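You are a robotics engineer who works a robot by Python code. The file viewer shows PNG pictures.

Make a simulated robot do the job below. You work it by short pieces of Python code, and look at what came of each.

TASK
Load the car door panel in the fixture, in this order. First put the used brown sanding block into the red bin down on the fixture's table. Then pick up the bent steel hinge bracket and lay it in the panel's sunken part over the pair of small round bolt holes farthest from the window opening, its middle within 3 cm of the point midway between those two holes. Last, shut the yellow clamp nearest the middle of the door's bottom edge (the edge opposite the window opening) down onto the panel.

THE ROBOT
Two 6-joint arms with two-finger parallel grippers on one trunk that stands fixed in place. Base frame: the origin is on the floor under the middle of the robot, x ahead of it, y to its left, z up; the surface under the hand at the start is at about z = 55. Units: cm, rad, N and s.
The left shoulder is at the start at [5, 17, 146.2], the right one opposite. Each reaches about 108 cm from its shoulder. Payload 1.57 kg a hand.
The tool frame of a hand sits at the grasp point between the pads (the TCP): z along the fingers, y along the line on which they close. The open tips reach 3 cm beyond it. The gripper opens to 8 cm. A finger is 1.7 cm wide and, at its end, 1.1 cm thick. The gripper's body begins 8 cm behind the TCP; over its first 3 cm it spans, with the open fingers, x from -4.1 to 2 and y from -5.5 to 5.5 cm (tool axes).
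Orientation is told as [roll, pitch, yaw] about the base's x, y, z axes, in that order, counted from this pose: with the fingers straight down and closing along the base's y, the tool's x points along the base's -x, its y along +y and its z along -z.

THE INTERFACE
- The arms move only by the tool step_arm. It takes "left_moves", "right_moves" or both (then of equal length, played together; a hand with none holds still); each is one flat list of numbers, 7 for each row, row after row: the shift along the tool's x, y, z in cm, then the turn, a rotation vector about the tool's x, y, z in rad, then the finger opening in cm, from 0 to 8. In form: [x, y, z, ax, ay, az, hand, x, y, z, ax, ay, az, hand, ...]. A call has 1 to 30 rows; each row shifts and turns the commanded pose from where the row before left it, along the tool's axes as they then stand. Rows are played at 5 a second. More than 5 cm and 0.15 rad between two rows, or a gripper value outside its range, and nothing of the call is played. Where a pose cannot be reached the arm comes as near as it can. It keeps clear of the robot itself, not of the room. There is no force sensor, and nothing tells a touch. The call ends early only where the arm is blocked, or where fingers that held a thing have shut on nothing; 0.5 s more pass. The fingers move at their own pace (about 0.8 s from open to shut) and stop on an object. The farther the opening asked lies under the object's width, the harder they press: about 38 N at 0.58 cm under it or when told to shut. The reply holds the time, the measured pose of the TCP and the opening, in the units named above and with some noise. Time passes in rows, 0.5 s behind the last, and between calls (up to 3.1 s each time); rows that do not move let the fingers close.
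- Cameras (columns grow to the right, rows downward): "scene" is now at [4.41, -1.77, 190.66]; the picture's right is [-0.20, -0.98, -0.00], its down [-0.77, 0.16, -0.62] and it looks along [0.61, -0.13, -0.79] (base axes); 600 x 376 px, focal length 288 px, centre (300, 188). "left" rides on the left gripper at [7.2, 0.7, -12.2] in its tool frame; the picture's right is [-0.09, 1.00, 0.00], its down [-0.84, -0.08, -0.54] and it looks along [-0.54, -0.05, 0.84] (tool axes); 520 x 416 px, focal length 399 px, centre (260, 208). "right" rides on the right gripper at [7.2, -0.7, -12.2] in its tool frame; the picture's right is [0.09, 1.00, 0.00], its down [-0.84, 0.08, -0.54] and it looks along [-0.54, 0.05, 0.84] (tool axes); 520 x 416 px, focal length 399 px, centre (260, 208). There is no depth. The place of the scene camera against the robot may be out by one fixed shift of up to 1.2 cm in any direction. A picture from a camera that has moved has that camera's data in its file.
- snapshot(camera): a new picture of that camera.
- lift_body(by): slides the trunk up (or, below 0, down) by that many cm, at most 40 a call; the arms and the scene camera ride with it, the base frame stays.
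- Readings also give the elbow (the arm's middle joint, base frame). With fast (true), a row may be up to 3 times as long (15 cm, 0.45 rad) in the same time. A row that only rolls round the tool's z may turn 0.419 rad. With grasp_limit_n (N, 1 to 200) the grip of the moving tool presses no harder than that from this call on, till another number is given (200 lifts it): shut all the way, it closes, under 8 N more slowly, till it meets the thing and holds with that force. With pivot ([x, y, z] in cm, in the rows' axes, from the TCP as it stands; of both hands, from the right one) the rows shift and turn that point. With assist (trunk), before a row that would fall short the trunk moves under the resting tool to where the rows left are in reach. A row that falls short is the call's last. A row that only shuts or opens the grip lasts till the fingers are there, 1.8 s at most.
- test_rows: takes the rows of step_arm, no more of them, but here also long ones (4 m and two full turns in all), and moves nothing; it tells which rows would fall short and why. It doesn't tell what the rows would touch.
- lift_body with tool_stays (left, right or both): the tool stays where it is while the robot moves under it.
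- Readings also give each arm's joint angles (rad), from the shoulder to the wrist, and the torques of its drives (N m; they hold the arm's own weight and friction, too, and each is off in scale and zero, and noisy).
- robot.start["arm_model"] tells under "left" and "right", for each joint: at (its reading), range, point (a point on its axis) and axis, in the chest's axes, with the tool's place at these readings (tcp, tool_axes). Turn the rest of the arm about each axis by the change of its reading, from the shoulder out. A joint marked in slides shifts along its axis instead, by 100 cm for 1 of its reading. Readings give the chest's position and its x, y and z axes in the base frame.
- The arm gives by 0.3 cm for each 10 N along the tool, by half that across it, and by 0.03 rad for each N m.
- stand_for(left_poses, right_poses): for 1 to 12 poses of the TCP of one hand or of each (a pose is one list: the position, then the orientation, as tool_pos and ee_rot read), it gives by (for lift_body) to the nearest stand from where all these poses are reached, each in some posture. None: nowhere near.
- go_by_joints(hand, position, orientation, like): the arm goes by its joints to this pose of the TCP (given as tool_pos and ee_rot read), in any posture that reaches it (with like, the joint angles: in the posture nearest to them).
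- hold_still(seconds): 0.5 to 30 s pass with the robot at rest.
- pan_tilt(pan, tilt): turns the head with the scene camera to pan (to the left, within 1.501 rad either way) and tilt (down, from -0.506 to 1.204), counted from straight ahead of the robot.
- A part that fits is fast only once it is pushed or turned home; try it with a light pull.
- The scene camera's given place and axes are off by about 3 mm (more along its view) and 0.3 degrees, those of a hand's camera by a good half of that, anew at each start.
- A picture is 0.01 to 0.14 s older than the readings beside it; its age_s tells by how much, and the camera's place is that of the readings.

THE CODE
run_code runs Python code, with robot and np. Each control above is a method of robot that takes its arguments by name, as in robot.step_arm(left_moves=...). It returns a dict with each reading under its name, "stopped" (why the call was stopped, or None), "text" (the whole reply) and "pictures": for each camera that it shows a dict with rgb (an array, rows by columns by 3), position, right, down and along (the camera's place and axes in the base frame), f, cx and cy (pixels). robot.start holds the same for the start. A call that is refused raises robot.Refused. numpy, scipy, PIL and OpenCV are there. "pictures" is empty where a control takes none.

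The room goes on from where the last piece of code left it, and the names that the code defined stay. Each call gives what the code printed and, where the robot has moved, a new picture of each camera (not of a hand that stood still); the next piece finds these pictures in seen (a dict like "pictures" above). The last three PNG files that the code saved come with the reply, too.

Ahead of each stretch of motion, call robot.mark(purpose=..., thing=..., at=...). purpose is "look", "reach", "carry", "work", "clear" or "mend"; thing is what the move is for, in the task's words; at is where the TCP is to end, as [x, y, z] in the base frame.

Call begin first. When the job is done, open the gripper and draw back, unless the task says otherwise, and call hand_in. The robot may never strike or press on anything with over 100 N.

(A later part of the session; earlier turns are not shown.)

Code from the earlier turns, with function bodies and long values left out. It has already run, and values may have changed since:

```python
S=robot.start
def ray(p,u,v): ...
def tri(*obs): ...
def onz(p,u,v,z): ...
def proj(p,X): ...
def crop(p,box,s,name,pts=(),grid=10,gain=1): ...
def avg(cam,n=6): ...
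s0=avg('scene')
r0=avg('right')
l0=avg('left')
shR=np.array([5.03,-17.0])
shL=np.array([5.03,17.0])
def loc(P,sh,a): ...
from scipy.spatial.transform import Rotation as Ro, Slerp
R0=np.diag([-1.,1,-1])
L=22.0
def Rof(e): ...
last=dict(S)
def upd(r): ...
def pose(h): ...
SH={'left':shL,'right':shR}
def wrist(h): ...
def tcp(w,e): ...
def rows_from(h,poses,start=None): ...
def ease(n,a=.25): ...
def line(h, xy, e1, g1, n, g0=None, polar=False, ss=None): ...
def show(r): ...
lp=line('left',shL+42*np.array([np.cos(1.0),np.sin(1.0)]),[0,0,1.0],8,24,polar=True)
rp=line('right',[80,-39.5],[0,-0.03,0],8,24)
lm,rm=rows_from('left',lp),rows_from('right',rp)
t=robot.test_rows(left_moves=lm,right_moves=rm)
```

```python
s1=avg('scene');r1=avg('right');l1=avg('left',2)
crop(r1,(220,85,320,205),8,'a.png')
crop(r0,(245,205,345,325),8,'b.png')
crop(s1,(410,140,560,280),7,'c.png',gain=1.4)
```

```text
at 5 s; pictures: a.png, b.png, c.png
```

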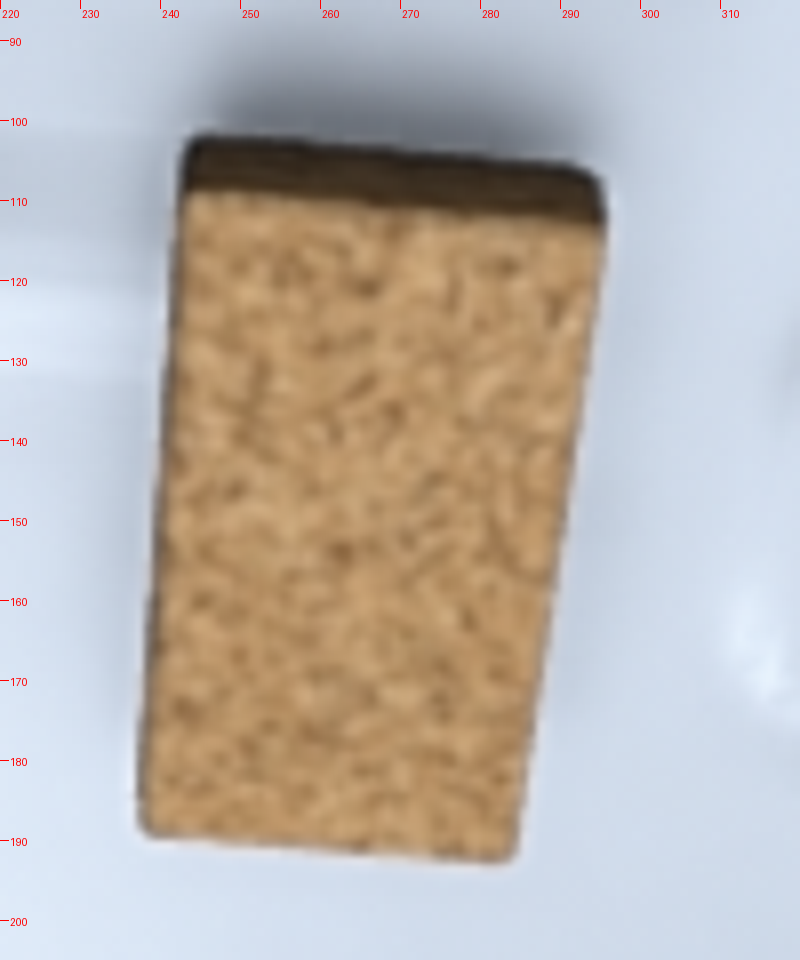

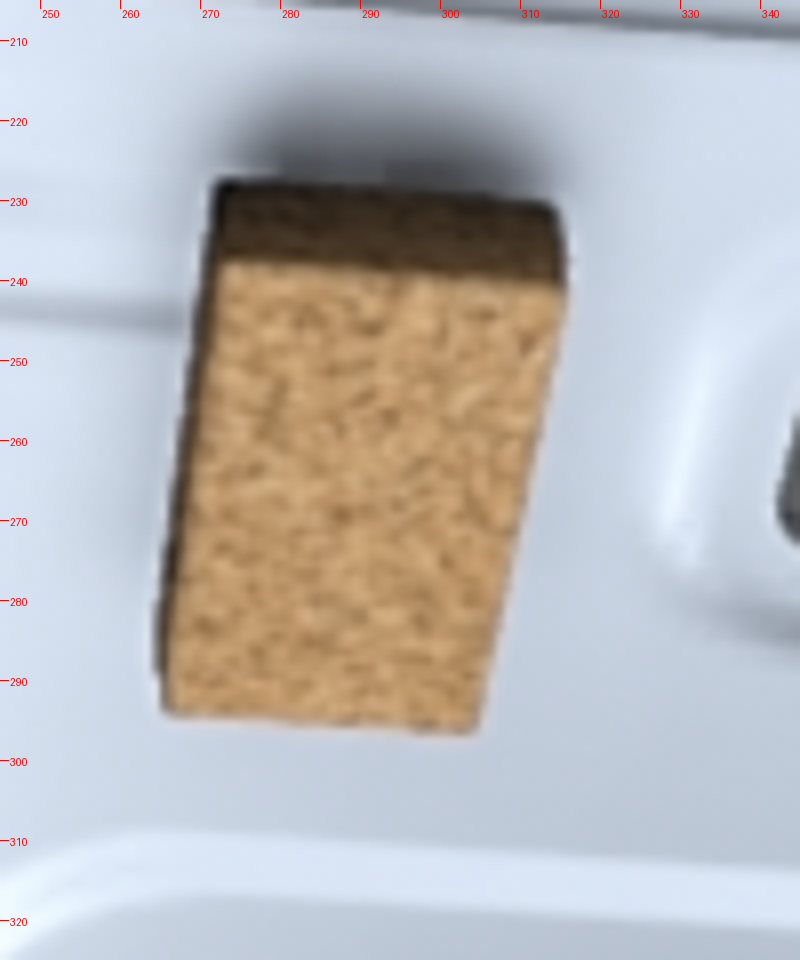

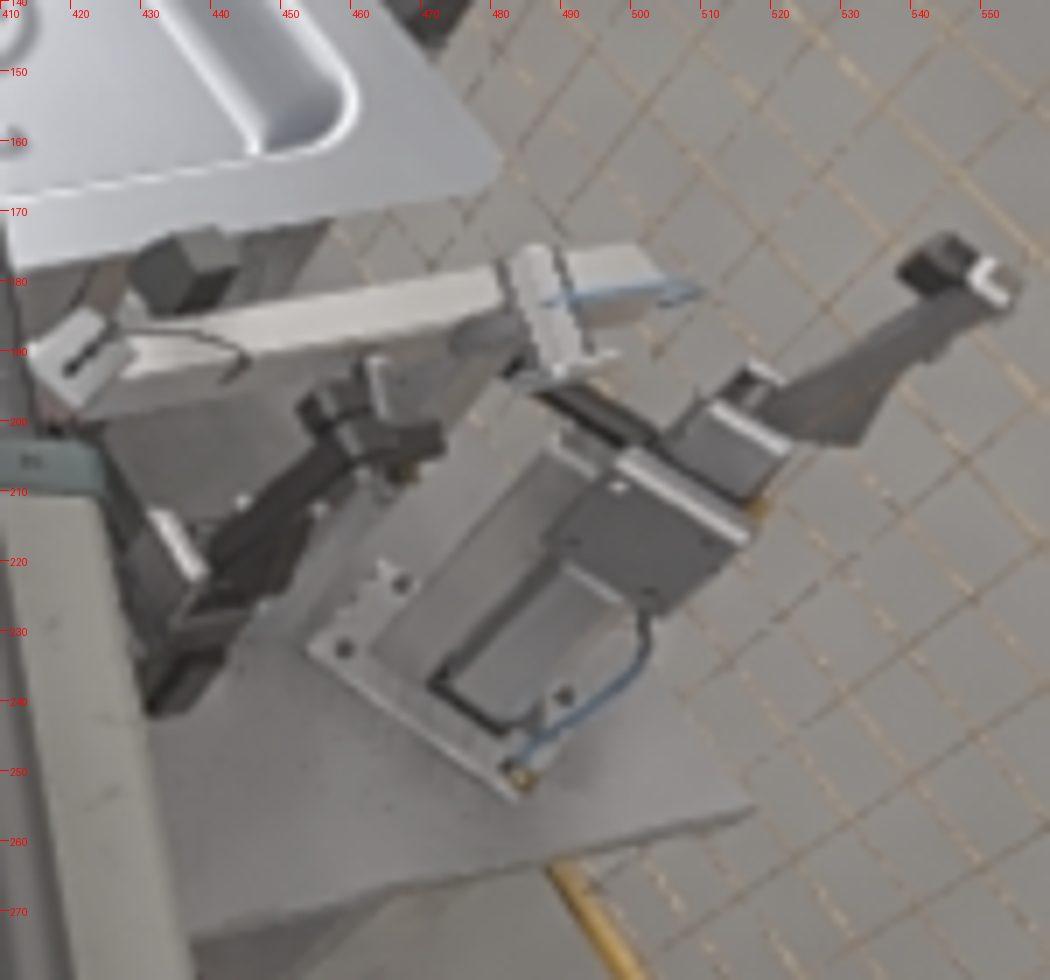

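```python
crop(r1,(390,110,520,240),8,'a.png')
crop(r1,(280,235,380,295),8,'b.png')
crop(r0,(300,230,520,360),5,'c.png')
```

```text
at 5 s; pictures: a.png, b.png, c.png
```

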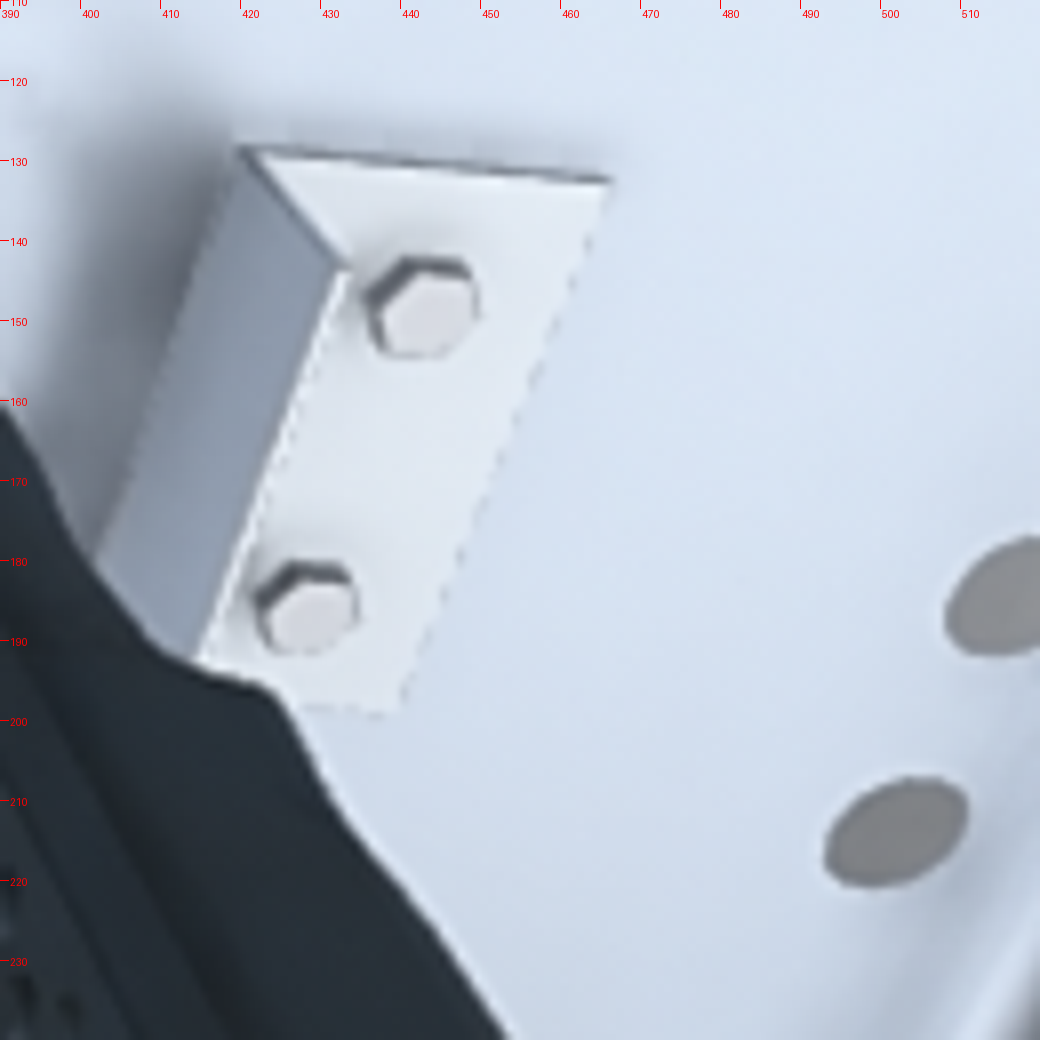

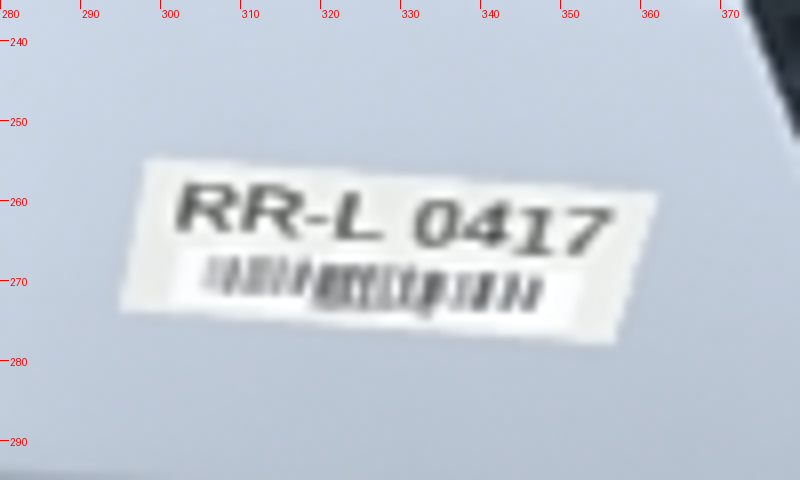

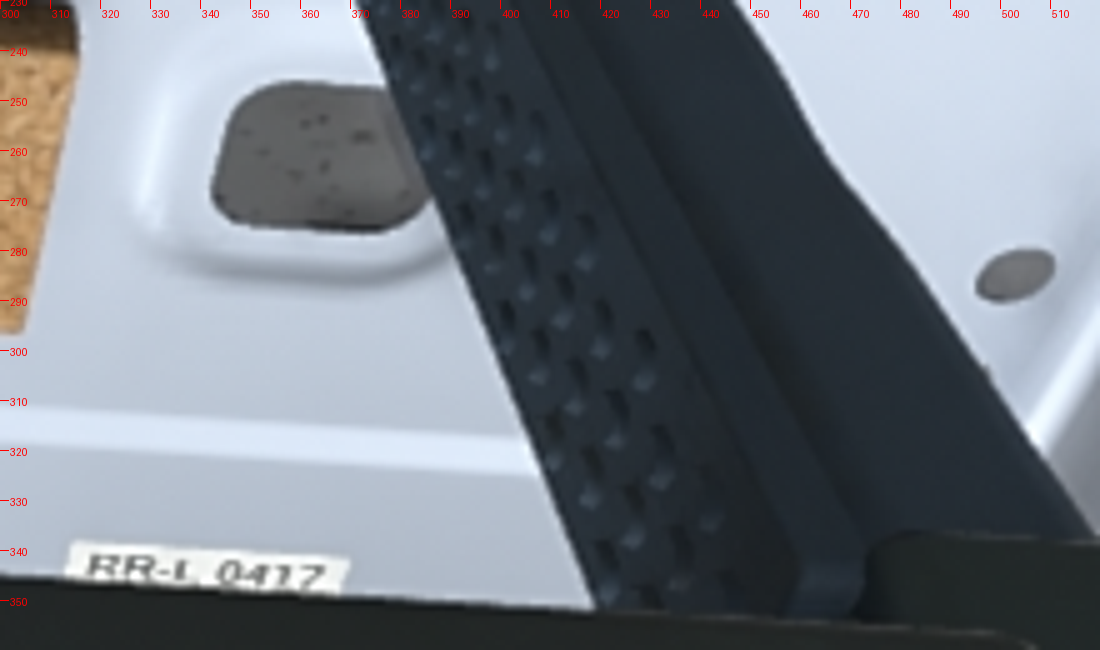

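```python
for n,a,b in [('FL',(284.5,193),(304.5,297)),('FR',(237.6,189.5),(265.5,294.3)),('NR',(243.2,108.8),(272.3,237.5)),('NL',(295.8,113),(315.8,240.7)),('NRbot',(243,101.5),(271.7,227)),('NLbot',(294.5,105.8),(314.5,230.3)),('label',(298.2,254.6),(314.3,338)),('label2',(362.2,259),(370,341.7)),('hole1',(517.3,184.5),(503,285))]:
    print(n,tri((r1,*a),(r0,*b)))
for n,a,b in [('NL',(466.5,132.8),(29.2,138)),('FL',(439.5,199.3),(57.3,204.3)),('bolt n',(443.7,149.5),(13.8,157.7)),('bolt f',(429,187),(31.8,195)),('hole1',(517.3,184.5),(123,176.3))]:
    print(n,tri((r1,*a),(l0,*b)))
for z in (89.2,89.6,90):
    print(z,'holes',onz(r1,517.3,184.5,z),onz(r1,502,214,z),onz(s0,260.8,173.2,z),onz(s0,259.6,165.5,z),'br NR',onz(r1,419.5,128,z),'inner FR',onz(l0,17,207.8,z+.3))
for z in (93,93.5,94,94.5,95): print(z,'top',onz(r1,432.7,143.5,z),onz(l0,0.5,223.5,z))
for z in (105,110,112): print('black clamp tip',onz(s1,456,198,z),onz(s1,470,203,z))
print('black body',onz(s1,435,217,97),onz(s1,433,240,85))
```

```text
FL (array([ 98.33, -34.93,  92.27]), array([0.05, 0.05]))
FR (array([ 98.32, -40.95,  92.29]), array([0.1, 0.1]))
NR (array([ 87.65, -41.03,  92.07]), array([0.04, 0.04]))
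NL (array([ 87.54, -35.  ,  92.21]), array([0.05, 0.05]))
NRbot (array([ 87.67, -41.09,  89.57]), array([0.09, 0.09]))
NLbot (array([ 87.59, -34.92,  89.69]), array([0.09, 0.09]))
label (array([111.03, -31.  ,  89.35]), array([0.1, 0.1]))
label2 (array([110.9 , -21.05,  89.49]), array([0.1, 0.1]))
hole1 (array([96.26, -2.57, 88.64]), array([0.11, 0.11]))
NL (array([ 89.23, -13.  ,  89.3 ]), array([0., 0.]))
FL (array([ 99.1 , -13.03,  89.42]), array([0.05, 0.05]))
bolt n (array([ 91.36, -15.5 ,  90.13]), array([0.02, 0.02]))
bolt f (array([ 96.95, -15.48,  90.06]), array([0.03, 0.03]))
hole1 (array([95.97, -2.98, 88.92]), array([0.12, 0.12]))
89.2 holes [95.96 -3.16 89.2 ] [100.9  -3.1  89.2] [95.1  -1.95 89.2 ] [100.08  -1.98  89.2 ] br NR [ 89.19 -19.02  89.2 ] inner FR [ 99.04 -18.75  89.5 ]
89.6 holes [95.75 -3.48 89.6 ] [100.65  -3.43  89.6 ] [94.74 -1.95 89.6 ] [99.71 -1.98 89.6 ] br NR [ 89.04 -19.21  89.6 ] inner FR [ 98.81 -18.44  89.9 ]
90 holes [95.54 -3.8  90.  ] [100.39  -3.75  90.  ] [94.38 -1.95 90.  ] [99.33 -1.98 90.  ] br NR [ 88.88 -19.39  90.  ] inner FR [ 98.58 -18.13  90.3 ]
93 top [ 89.48 -18.62  93.  ] [ 99.21 -19.23  93.  ]
93.5 top [ 89.26 -18.88  93.5 ] [ 98.89 -18.8   93.5 ]
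94 top [ 89.05 -19.14  94.  ] [ 98.58 -18.38  94.  ]
94.5 top [ 88.84 -19.39  94.5 ] [ 98.27 -17.95  94.5 ]
95 top [ 88.63 -19.65  95.  ] [ 97.96 -17.52  95.  ]
black clamp tip [ 54.16 -70.92 105.  ] [ 51.07 -74.71 105.  ]
black clamp tip [ 51.25 -66.88 110.  ] [ 48.34 -70.44 110.  ]
black clamp tip [ 50.09 -65.26 112.  ] [ 47.25 -68.74 112.  ]
black body [ 52.22 -64.66  97.  ] [ 48.31 -66.5   85.  ]
at 5 s; pictures: none, as the robot has not moved
```

```python
def go(h,poses,**k):
    m=rows_from(h,poses);t=robot.test_rows(**{h+'_moves':m})
    if 'every row is in reach' not in t['text']:
        print(t['text']);raise RuntimeError('not in reach')
    r=upd(robot.step_arm(**{h+'_moves':m},**k));brief(r,h);return r
def brief(r,h='right'):
    print('stopped',r['stopped'],'|',*[f"{k}={r.get(h+'_'+k)}" for k in('tool_pos','ee_rot','grip_width','joint angles','joint torques')])
    for l in r['text'].split('\n'):
        if 'reach' in l or 'block' in l or 'short' in l: print(l)
def lift(by,h='right',**k):
    r=upd(robot.lift_body(by=float(by),**k));brief(r,h);return r
robot.mark(purpose='reach',thing='used brown sanding block',at=[92.7,-38,92.9])
go('right',line('right',[92.7,-38.0],[0,-0.13,0],8,7))
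lift(92.9-pose('right')[0][2])
```

```text
stopped None | tool_pos=[92.64, -38.04, 124.3] ee_rot=[-0.001, -0.133, 0.001] grip_width=7.99 joint angles=[0.243, 0.0, 0.234, 0.237, 0.031, -1.44, -0.246] joint torques=[0.38, 0.04, -0.44, -0.31, 0.08, 0.15, -0.04]
stopped None | tool_pos=[92.62, -37.96, 92.83] ee_rot=[-0.002, -0.136, 0.001] grip_width=7.99 joint angles=[0.243, 0.0, 0.234, 0.236, 0.031, -1.44, -0.246] joint torques=[-0.3, 0.06, -0.3, -0.19, 0.05, 0.06, 0.04]
at 11 s; pictures: scene, right, left
```

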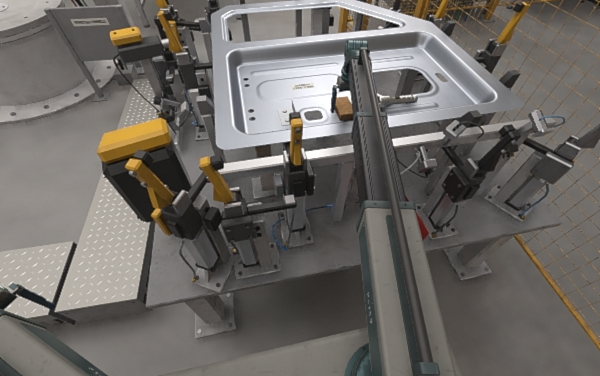

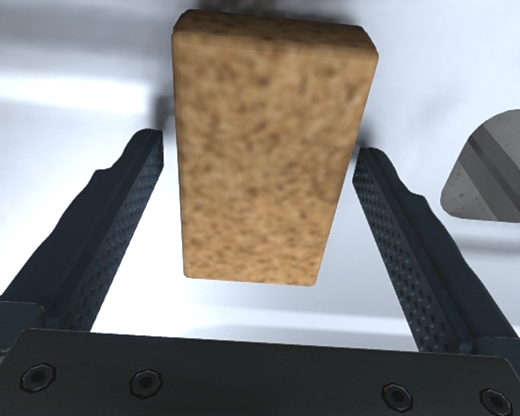

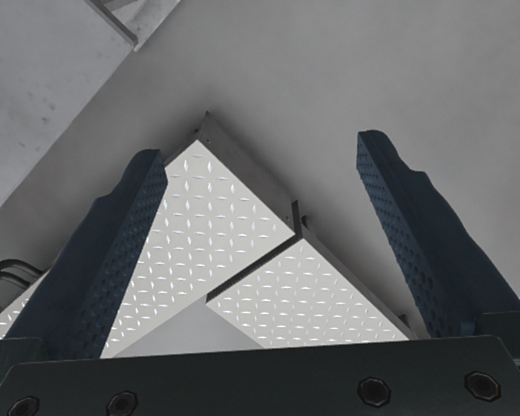

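```python
s2=avg('scene');r2=avg('right',3);l2=avg('left',2)
robot.mark(purpose='reach',thing='used brown sanding block',at=[92.7,-38,92.9])
r=upd(robot.step_arm(right_moves=[0,0,0,0,0,0,0],grasp_limit_n=25));brief(r)
crop(s2,(380,100,540,250),7,'a.png',gain=1.5)
crop(s2,(190,100,330,230),8,'b.png',gain=1.4)
for n,a,b in [('tip',(297,198.5),(296,121)),('pad',(295.5,192),(294.5,114)),('clamp2',(230.5,230),(204.5,161)),('clamp2 pad',(238.5,229),(216.5,160)),('clamp3',(185,238),(132,163)),('black tip',(470,203),(514,135))]:
    print(n,tri((s0,*a),(s2,*b)))
print(tri((r1,284.5,193),(r2,316,286.5)),tri((r1,237.6,189.5),(r2,184,277)))
```

```text
stopped None | tool_pos=[92.66, -37.97, 92.87] ee_rot=[-0.002, -0.134, 0.0] grip_width=6.11 joint angles=[0.243, 0.0, 0.236, 0.237, 0.031, -1.442, -0.244] joint torques=[-0.36, 0.06, -0.42, -0.26, 0.05, 0.05, 0.0]
tip (array([ 58.81, -12.09, 114.91]), array([0.02, 0.02]))
pad (array([ 61.49, -12.19, 114.95]), array([0.04, 0.04]))
clamp2 (array([ 53.8 ,  10.41, 111.02]), array([0.05, 0.05]))
clamp2 pad (array([ 53.87,   7.86, 110.7 ]), array([0.04, 0.04]))
clamp3 (array([ 49.52,  22.48, 117.67]), array([0.38, 0.38]))
black tip (array([ 52.08, -74.36, 104.62]), array([1.04, 1.04]))
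(array([ 98.56, -34.95,  91.93]), array([0.01, 0.01])) (array([ 98.6 , -41.09,  91.88]), array([0.04, 0.04]))
at 13 s; pictures: scene, right, a.png, b.png
```

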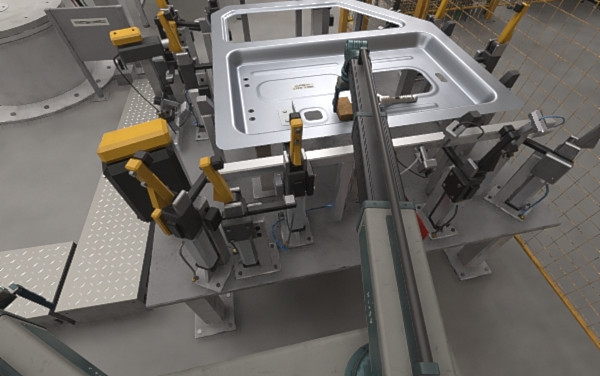

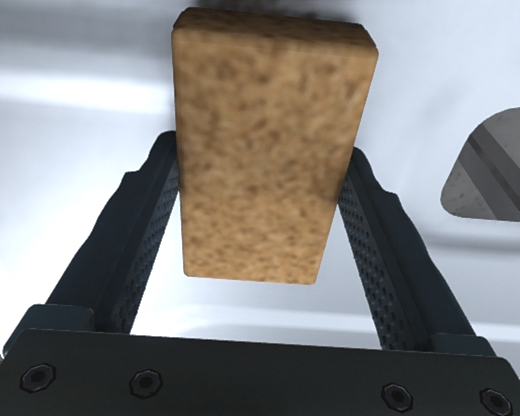

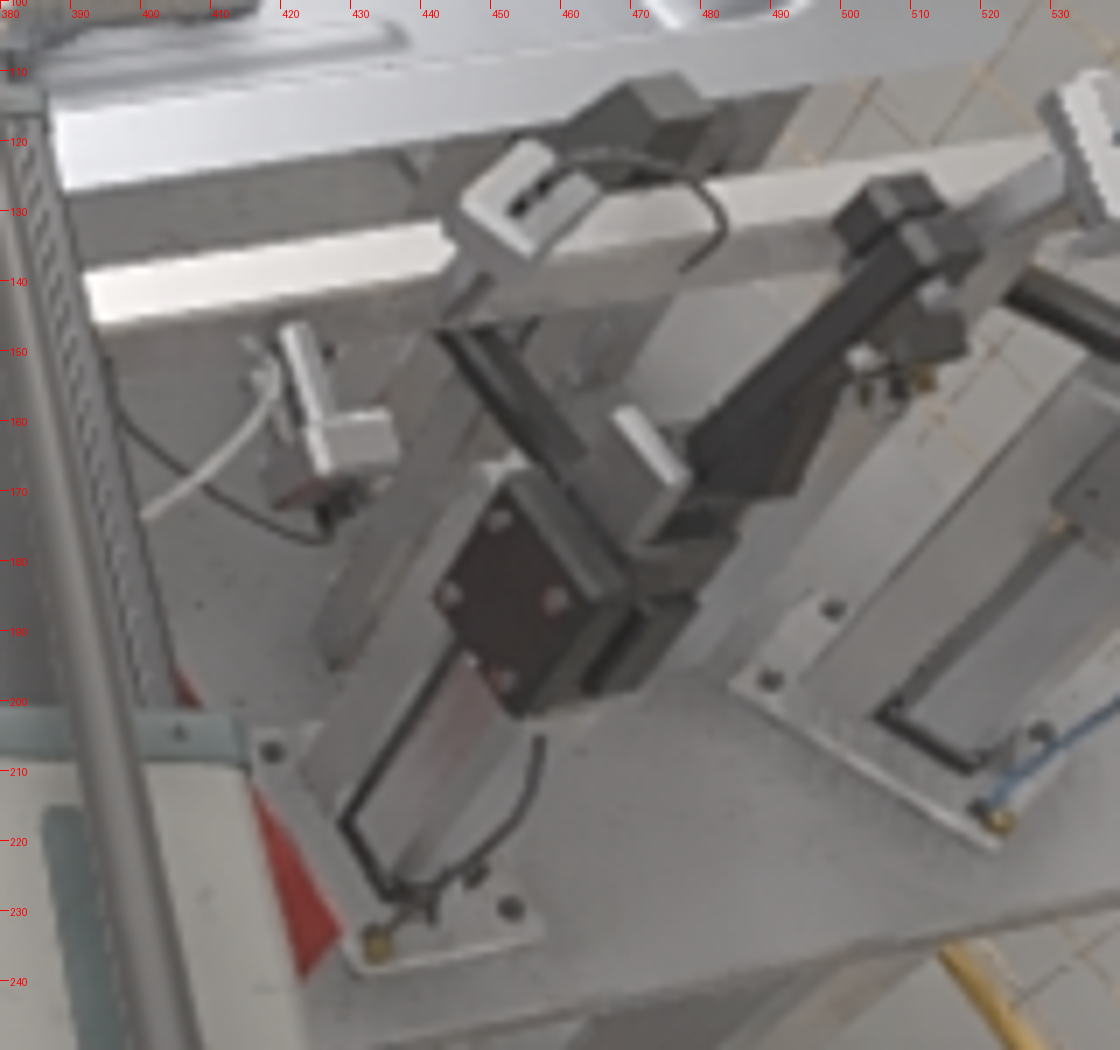

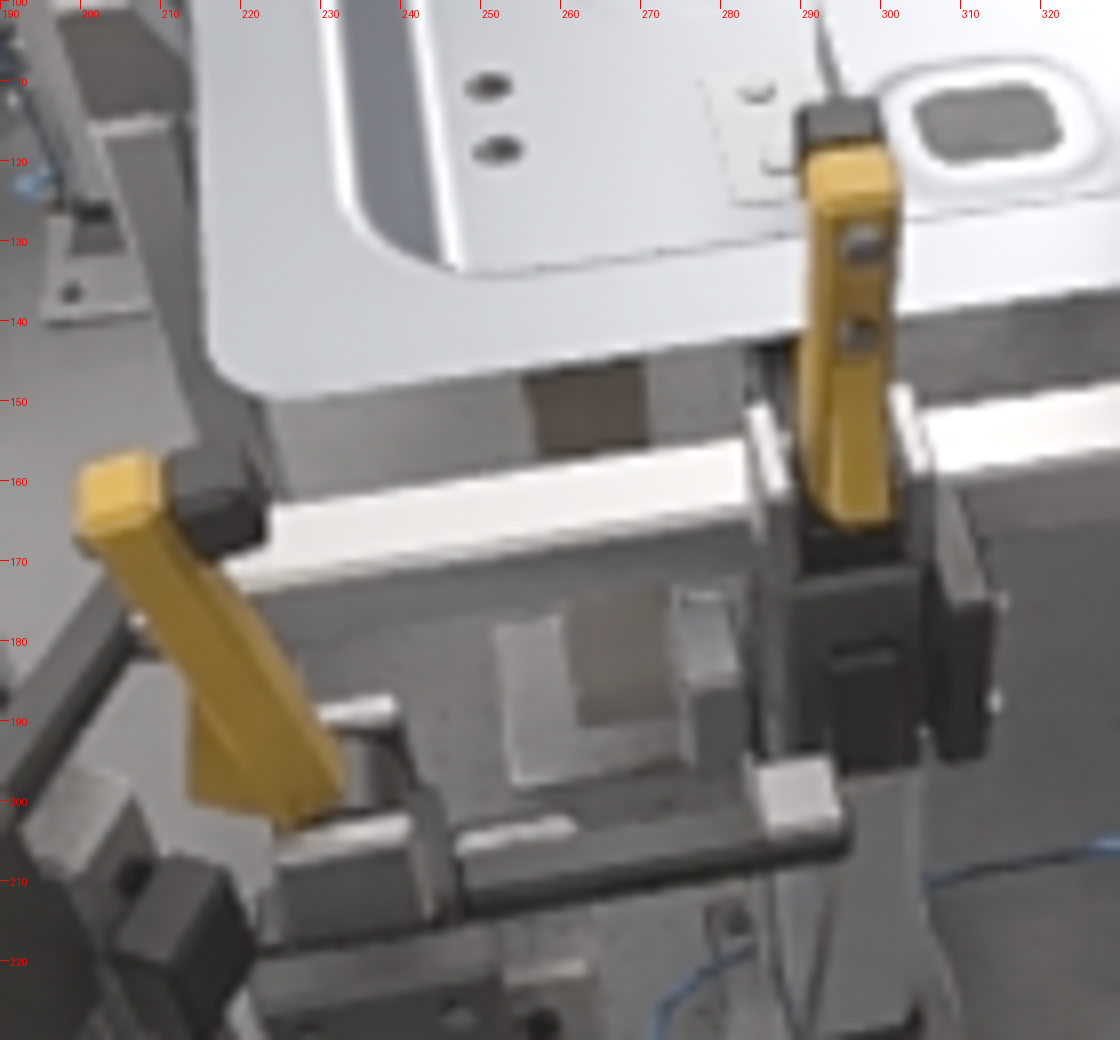

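```python
from scipy.optimize import least_squares
obs={ 
'FL':[(s0,327.3,155.2),(r1,284.5,193),(r0,304.5,297),(r2,316,286.5)],
'FR':[(s0,338.9,153.5),(r1,237.6,189.5),(r0,265.5,294.3),(r2,184,277)],
'NR':[(s0,345.2,169.8),(r1,243.2,108.8),(r0,272.3,237.5)],
'NL':[(s0,332.5,171.7),(r1,295.8,113),(r0,315.8,240.7)],
'h1':[(s0,260.8,173.2),(s2,252.3,118.7),(r1,517.3,184.5),(r0,503,285),(l0,123,176.3)],
'h2':[(s0,259.6,165.5),(s2,251.1,110.8),(r1,502,214)],
'h3':[(s0,255.5,140.3),(l0,163.5,299.3)],
'h4':[(s0,254.5,134.2),(l0,170,320)],
'bNL':[(s0,285,180.3),(s2,281.5,125.3),(r1,466.5,132.8),(l0,29.2,138)],
'bFL':[(r1,439.5,199.3),(l0,57.3,204.3)],
'bn':[(s0,289.5,175.2),(r1,443.7,149.5),(l0,13.8,157.7)],
'bf':[(s0,287.2,166.3),(s2,284.5,110.6),(r1,429,187),(l0,31.8,195)],
'lab1':[(s0,311.8,142.5),(r1,298.2,254.6),(r0,314.3,338)],
'lab2':[(s0,293.3,145.2),(r1,362.2,259),(r0,370,341.7)],
'Tend':[(s0,353.5,209.5),(r0,336,75)],
'TR':[(s0,365.5,221.3),(r0,328,2)],'TL':[(s0,353.5,223.5),(r0,376,6)],
}
def kind(p): return 0 if p['f']<300 else (1 if any(p is q for q in RC) else 2)
RC=[r0,r1,r2]
def adj(p,c):
    k=kind(p);d=c[6*k:6*k+6];A=np.array([p['right'],p['down'],p['along']]).T
    B=A@Ro.from_rotvec(d[3:]).as_matrix();q=dict(p)
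    q['position']=p['position']+A@d[:3];q['right'],q['down'],q['along']=B.T;return q
def calib():
    names=list(obs)
    def res(x):
        c=x[:18];out=list(c/np.array([.7]*3+[.005]*3+([.18]*3+[.003]*3)*2))
        for i,n in enumerate(names):
            for p,u,v in obs[n]: out+=list((proj(adj(p,c),x[18+3*i:21+3*i])-[u,v])/(0.35 if kind(p)==0 else 1.0))
        return np.array(out)
    x0=np.r_[np.zeros(18),np.concatenate([tri(*obs[n])[0] for n in names])]
    s=least_squares(res,x0,loss='soft_l1');print('rms',np.sqrt(np.mean(s.fun**2)),np.round(s.x[:18].reshape(3,6),4))
    for i,n in enumerate(names): print(n,np.round(s.x[18+3*i:21+3*i],2))
    return s.x[:18]
C=calib()
S0,S1,S2,Rr0=[adj(p,C) for p in(s0,s1,s2,r0)]
for n,a,b in [('tip',(297,198.5),(296.2,121.3)),('pad',(295.5,192),(294.7,114.5)),('bolt',(298.2,204.8),(297.6,129.7)),('clamp2',(230.5,230.5),(204.7,161)),('clamp2 pad',(238.5,229),(216,159.5)),('plate',(311,273.5),(313,242)),('cheekR rear',(304,218.5),(305,158.5)),('cheekL rear',(290,221),(287,161.5)),('yellow heel',(298,225.3),(298,165.5))]:
    print(n,tri((S0,*a),(S2,*b)))
for n,a,b in [('cheek rear',(438.5,222.3),(477.5,168.7)),('cheek front',(432.3,213),(469,158.3)),('tip corner',(473.5,202),(519.5,135)),('pad',(452.5,198),(499,132))]:
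    print('black',n,tri((S1,*a),(S2,*b)))
print('L end',tri((S2,421.7,146.3),(Rr0,158,58)))
print('hose cross', tri((S2,410,168),(Rr0,200,10)),tri((S2,417,160),(Rr0,180,26)),tri((S2,402,173),(Rr0,220,0)))
for z in (55,63,65,66): print(z,'bin',onz(S2,428.5,233,z),onz(S2,423,240,z),onz(S0,354,234,z),onz(S0,381,225.5,z),onz(Rr0,273,53,z),onz(Rr0,182,51,z),onz(S0,369,285.5,z),onz(S0,375,276,z))
```

```text
rms 0.4199578413695275 [[ 4.0770e-01 -4.5030e-01  1.4136e+00  2.0000e-03  1.9000e-03 -0.0000e+00]
 [ 2.8500e-02 -3.3000e-02  5.3000e-03  2.0000e-03 -1.9000e-03  2.4000e-03]
 [ 6.4000e-03  1.3500e-02 -2.4800e-02 -2.0000e-04 -2.0000e-04  4.0000e-04]]
FL [ 98.09 -35.09  92.23]
FR [ 98.32 -41.1   91.99]
NR [ 87.72 -41.06  91.67]
NL [ 87.63 -34.99  91.81]
h1 [96.   -2.95 88.87]
h2 [101.11  -2.94  88.78]
h3 [119.67  -2.98  88.28]
h4 [124.8   -3.    88.14]
bNL [ 89.23 -13.07  89.3 ]
bFL [ 99.11 -13.1   89.33]
bn [ 91.33 -15.57  90.02]
bf [ 96.95 -15.55  89.96]
lab1 [111.46 -31.01  88.78]
lab2 [110.83 -21.22  89.42]
Tend [ 64.66 -36.93  93.9 ]
TR [ 57.93 -39.21  95.02]
TL [ 57.94 -34.59  94.73]
tip (array([ 60.29, -13.  , 113.85]), array([0.02, 0.02]))
pad (array([ 63.09, -13.12, 113.75]), array([0.04, 0.04]))
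bolt (array([ 58.57, -13.02, 112.67]), array([0.05, 0.05]))
clamp2 (array([ 54.72,   9.51, 110.53]), array([0.04, 0.04]))
clamp2 pad (array([ 54.88,   7.02, 110.33]), array([0.03, 0.03]))
plate (array([ 56.34, -18.5 ,  57.45]), array([0.12, 0.12]))
cheekR rear (array([ 60.96, -15.61,  99.8 ]), array([0.08, 0.08]))
cheekL rear (array([ 61.11, -10.43,  99.54]), array([0.05, 0.05]))
yellow heel (array([ 58.18, -12.91, 100.43]), array([0.03, 0.03]))
black cheek rear (array([ 52.74, -68.25,  92.64]), array([0.07, 0.07]))
black cheek front (array([ 56.99, -67.71,  93.08]), array([0.12, 0.12]))
black tip corner (array([ 53.66, -77.53, 103.28]), array([0.84, 0.84]))
black pad (array([ 55.48, -70.4 , 104.57]), array([0.02, 0.02]))
L end (array([ 64.69, -55.35,  93.44]), array([0.03, 0.03]))
hose cross (array([ 60.74, -51.55,  87.89]), array([0.3, 0.3])) (array([ 62.01, -53.59,  90.11]), array([0.01, 0.01])) (array([ 59.98, -49.2 ,  86.55]), array([0.71, 0.71]))
55 bin [ 51.94 -65.89  55.  ] [ 49.45 -62.2   55.  ] [ 73.64 -46.19  55.  ] [ 75.63 -62.18  55.  ] [ 70.8  -41.77  55.  ] [ 72.   -59.29  55.  ] [ 45.96 -44.33  55.  ] [ 49.72 -48.78  55.  ]
63 bin [ 48.34 -60.97  63.  ] [ 46.05 -57.57  63.  ] [ 69.6  -43.59  63.  ] [ 71.47 -58.64  63.  ] [ 69.21 -42.16  63.  ] [ 70.3  -57.95  63.  ] [ 43.56 -41.85  63.  ] [ 47.1  -46.03  63.  ]
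65 bin [ 47.45 -59.74  65.  ] [ 45.2  -56.41  65.  ] [ 68.59 -42.94  65.  ] [ 70.43 -57.75  65.  ] [ 68.81 -42.26  65.  ] [ 69.87 -57.62  65.  ] [ 42.96 -41.23  65.  ] [ 46.45 -45.34  65.  ]
66 bin [ 47.   -59.12  66.  ] [ 44.77 -55.83  66.  ] [ 68.09 -42.62  66.  ] [ 69.91 -57.31  66.  ] [ 68.61 -42.31  66.  ] [ 69.66 -57.45  66.  ] [ 42.66 -40.91  66.  ] [ 46.12 -44.99  66.  ]
at 13 s; pictures: none, as the robot has not moved
```

```python
robot.mark(purpose='carry',thing='used brown sanding block',at=[54,-51.1,59.2])
lift(15)
go('right',line('right',[51.0,-51.0],[0,-0.13,0.06],0,14))
s3=avg('scene');r3=avg('right',3);RC.append(r3)
crop(r3,(0,0,520,416),2,'a.png',grid=20,gain=1.3)
```

```text
stopped None | tool_pos=[92.64, -37.94, 107.81] ee_rot=[-0.002, -0.132, 0.0] grip_width=6.11 joint angles=[0.243, 0.0, 0.236, 0.237, 0.031, -1.442, -0.244] joint torques=[-0.01, 0.08, -0.23, -0.14, 0.03, 0.15, 0.01]
stopped None | tool_pos=[51.06, -51.19, 107.78] ee_rot=[0.001, -0.133, 0.06] grip_width=6.11 joint angles=[0.672, 0.0, 0.075, 0.077, 0.089, -1.473, -0.737] joint torques=[-0.43, 0.06, 0.62, 0.52, -0.01, 0.07, 0.06]
at 18 s; pictures: scene, right, left, a.png
```

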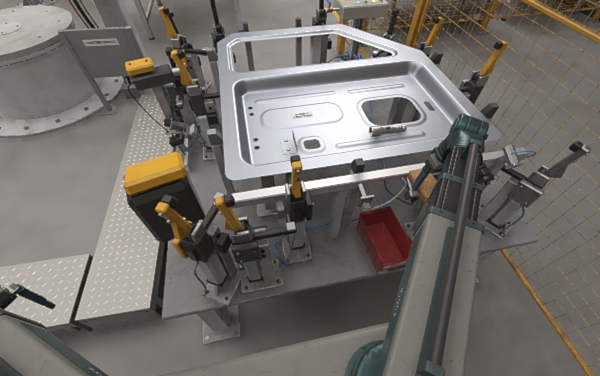

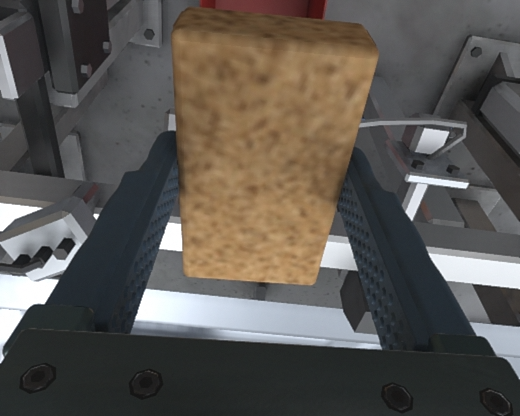

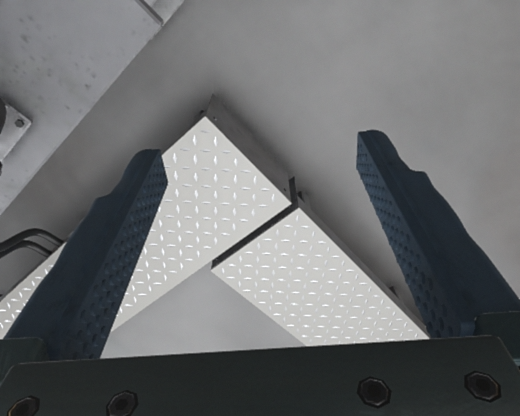

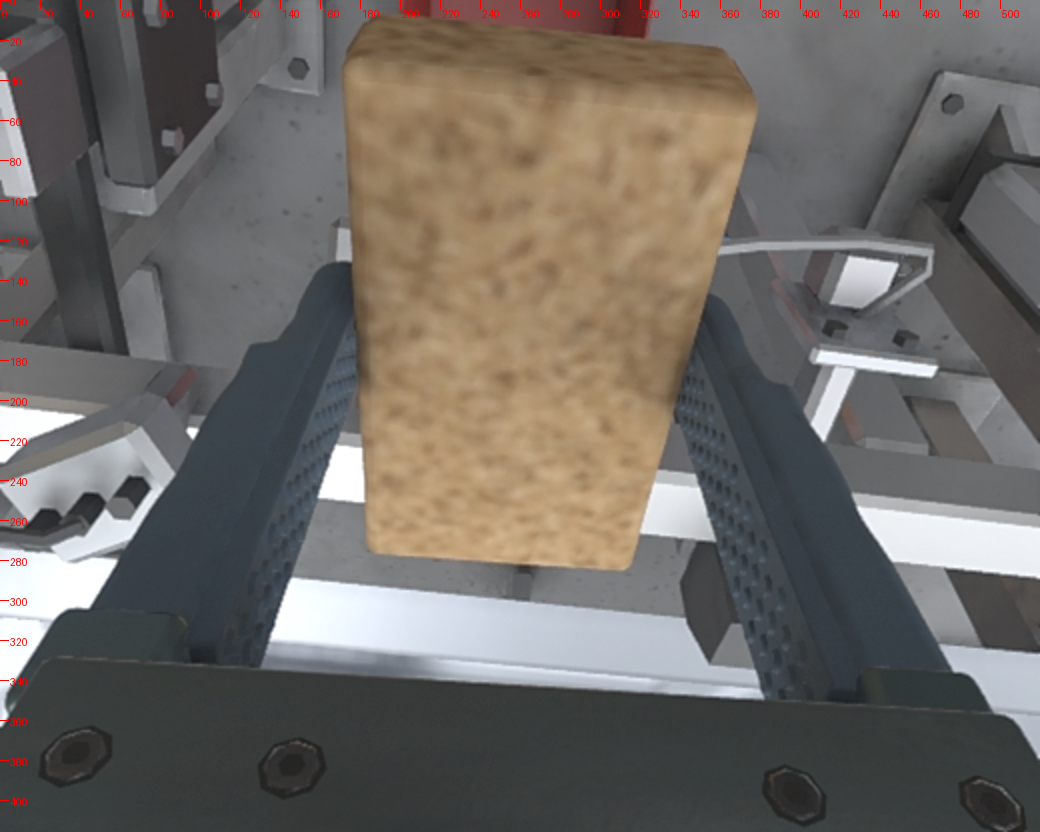

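```python
S3,Rr3=adj(s3,C),adj(r3,C)
crop(S3,(335,160,455,290),8,'a.png',gain=1.5)
crop(S0,(335,195,405,295),9,'b.png',gain=1.5)
print('T',tri((Rr3,406,177),(Rr0,328,2),(S0,365.5,221.3)),tri((Rr3,468,185),(Rr0,376,6),(S0,353.5,223.5)))
L2=adj(l2,C);L1=adj(l1,C)
print('table edge left',onz(L1,180,10,55),onz(L1,60,130,55),onz(S3,163,317,55),pose('left'))
```

```text
T (array([ 58.01, -39.35,  94.73]), array([0.17, 0.23, 0.09])) (array([ 57.99, -34.61,  94.71]), array([0.08, 0.07, 0.03]))
table edge left [45.03 44.25 55.  ] [81.69 41.78 55.  ] [45.69 43.19 55.  ] (array([ 32.77,  52.37, 107.66]), array([ 0.   , -0.006,  0.908]))
at 18 s; pictures: a.png, b.png
```

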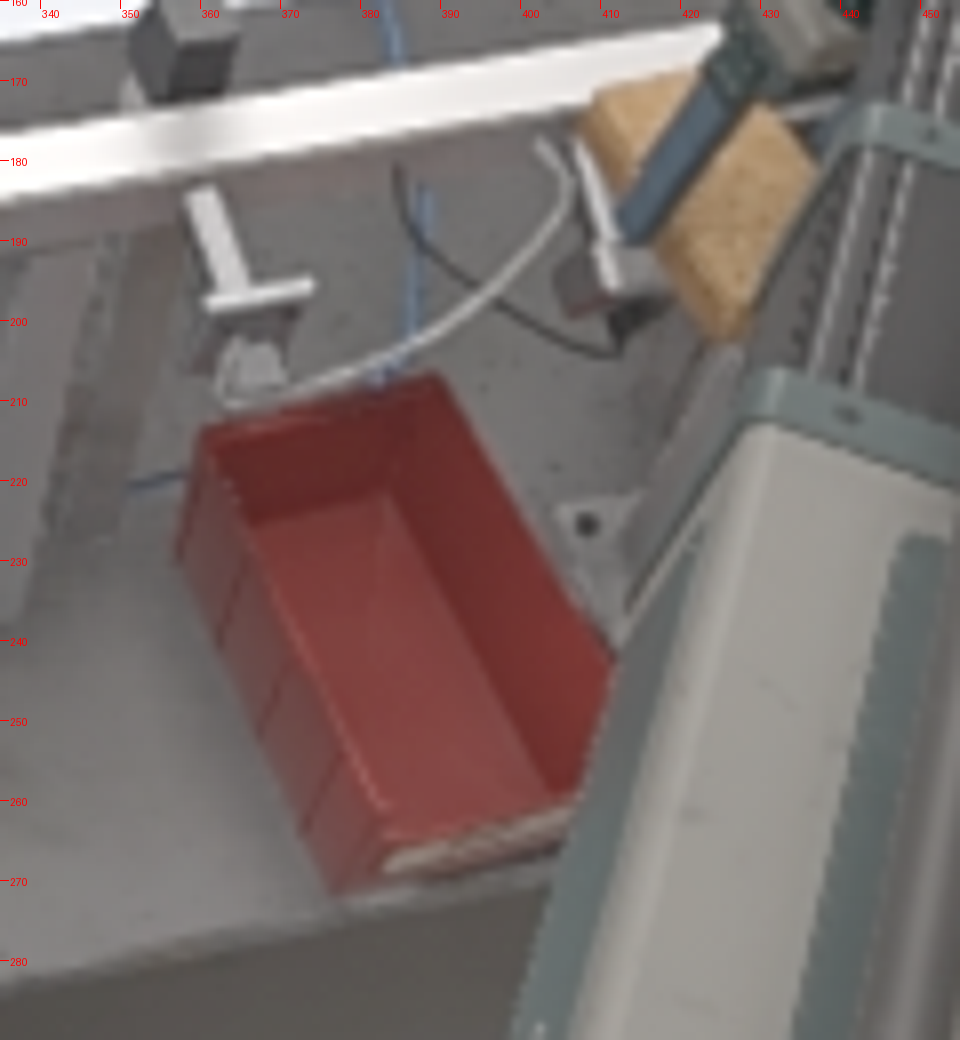

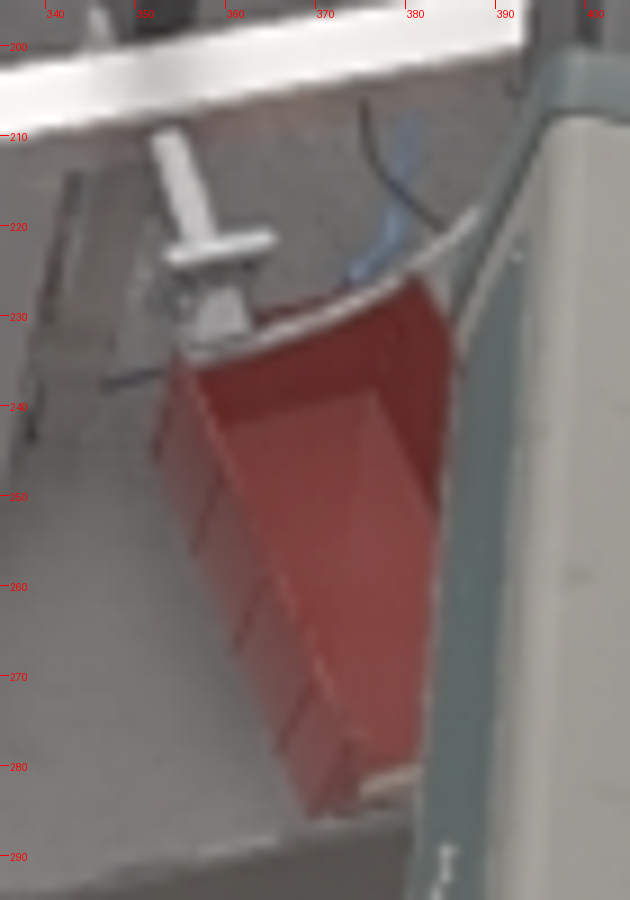

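```python
def curve_tri(pa,A,pb,B):
    B=np.array(B,float);Bd=np.concatenate([np.linspace(B[i],B[i+1],30) for i in range(len(B)-1)])
    for a in A:
        best=min((tri((pa,*a),(pb,*b)) for b in Bd),key=lambda t:t[1].sum());print(a,best)
wh3=[(362.5,209),(365,210.5),(372,209),(380,205.7),(388,201.8),(396,196.3),(402,190.5),(405.5,185),(405.5,181)]
print('white');curve_tri(Rr3,[(362,125),(390,122),(425,121),(460,124)],S3,wh3)
curve_tri(Rr0,[(218,1),(200,11),(180,26)],S3,wh3)
print('black');curve_tri(Rr0,[(228,1),(238,18),(247,38)],S3,[(384.5,181),(385.5,187),(389,192),(396,197.5),(404,202.5),(411,204.2)])
print('L corner',tri((S2,426,167),(S3,411.7,196)),tri((S2,436.5,165),(Rr3,168,114)),tri((S2,425.5,177),(S3,412,204)))
print('rim',tri((S3,360.3,213.5),(Rr0,273,53)),tri((S3,389.3,206.3),(Rr0,182,51)),'floor',tri((S3,383,221.3),(Rr0,195,34)))
for z in (55,55.5):print(z,onz(S3,376.5,272,z),onz(S3,357,229.5,z),onz(S3,383,221.3,z),onz(S3,404,259,z))
for z in (65,66,67):print(z,onz(S3,383.3,261,z),onz(S3,411,242,z))
for z in (60,61,62,63):print(z,onz(S3,383,265.5,z),onz(S3,406,259,z))
```

```text
white
(362, 125) (array([ 60.96, -39.44,  81.56]), array([0., 0.]))
(390, 122) (array([ 57.87, -38.76,  86.42]), array([0., 0.]))
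(425, 121) (array([ 55.41, -37.85,  90.54]), array([0., 0.]))
(460, 124) (array([ 54.84, -35.58,  91.43]), array([0., 0.]))
(218, 1) (array([ 59.21, -49.6 ,  90.8 ]), array([0., 0.]))
(200, 11) (array([ 60.27, -51.39,  90.99]), array([0., 0.]))
(180, 26) (array([ 61.72, -53.28,  91.96]), array([0., 0.]))
black
(228, 1) (array([ 59.17, -48.63,  90.24]), array([0., 0.]))
(238, 18) (array([ 60.62, -47.48,  90.7 ]), array([0.02, 0.02]))
(247, 38) (array([ 62.29, -46.41,  91.69]), array([0.01, 0.01]))
L corner (array([ 56.94, -53.54,  92.09]), array([0.08, 0.08])) (array([ 57.43, -57.56,  91.56]), array([0.09, 0.09])) (array([ 56.53, -54.96,  87.39]), array([0.13, 0.13]))
rim (array([ 68.11, -42.52,  67.83]), array([0.18, 0.18])) (array([ 69.59, -57.25,  66.66]), array([0.12, 0.12])) floor (array([ 68.74, -56.63,  55.45]), array([0.14, 0.14]))
55 [ 45.82 -44.38  55.  ] [ 67.32 -43.    55.  ] [ 69.08 -56.73  55.  ] [ 48.94 -58.39  55.  ]
55.5 [ 45.65 -44.2   55.5 ] [ 67.06 -42.83  55.5 ] [ 68.81 -56.5   55.5 ] [ 48.76 -58.15  55.5 ]
65 [ 46.16 -45.17  65.  ] [ 51.75 -59.76  65.  ]
66 [ 45.78 -44.78  66.  ] [ 51.32 -59.23  66.  ]
67 [ 45.41 -44.38  67.  ] [ 50.89 -58.7   67.  ]
60 [ 46.2  -46.27  60.  ] [ 46.93 -56.85  60.  ]
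61 [ 45.84 -45.88  61.  ] [ 46.56 -56.36  61.  ]
62 [ 45.48 -45.49  62.  ] [ 46.19 -55.88  62.  ]
63 [ 45.12 -45.11  63.  ] [ 45.83 -55.4   63.  ]
at 18 s; pictures: none, as the robot has not moved
```

```python
robot.mark(purpose='carry',thing='used brown sanding block',at=[53.2,-51.1,59.5])
go('right',line('right',[49.3,-50.7],[0,-0.13,0.06],0,2))
lift(72-pose('right')[0][2])
s4=avg('scene');r4=avg('right',3);RC.append(r4)
S4,Rr4=adj(s4,C),adj(r4,C)
crop(S4,(350,80,530,250),6,'a.png',gain=1.5)
crop(S4,(160,20,340,170),6,'b.png',gain=1.4)
```

```text
stopped None | tool_pos=[49.2, -50.66, 107.88] ee_rot=[0.001, -0.131, 0.06] grip_width=6.11 joint angles=[0.686, 0.0, 0.066, 0.068, 0.091, -1.475, -0.749] joint torques=[-0.16, 0.05, 0.19, 0.21, 0.09, 0.1, 0.02]
stopped None | tool_pos=[49.2, -50.59, 72.05] ee_rot=[0.001, -0.131, 0.06] grip_width=6.11 joint angles=[0.686, 0.0, 0.066, 0.068, 0.091, -1.473, -0.749] joint torques=[-0.38, 0.04, 0.19, 0.17, 0.07, 0.03, 0.03]
at 24 s; pictures: scene, right, left, a.png, b.png
```

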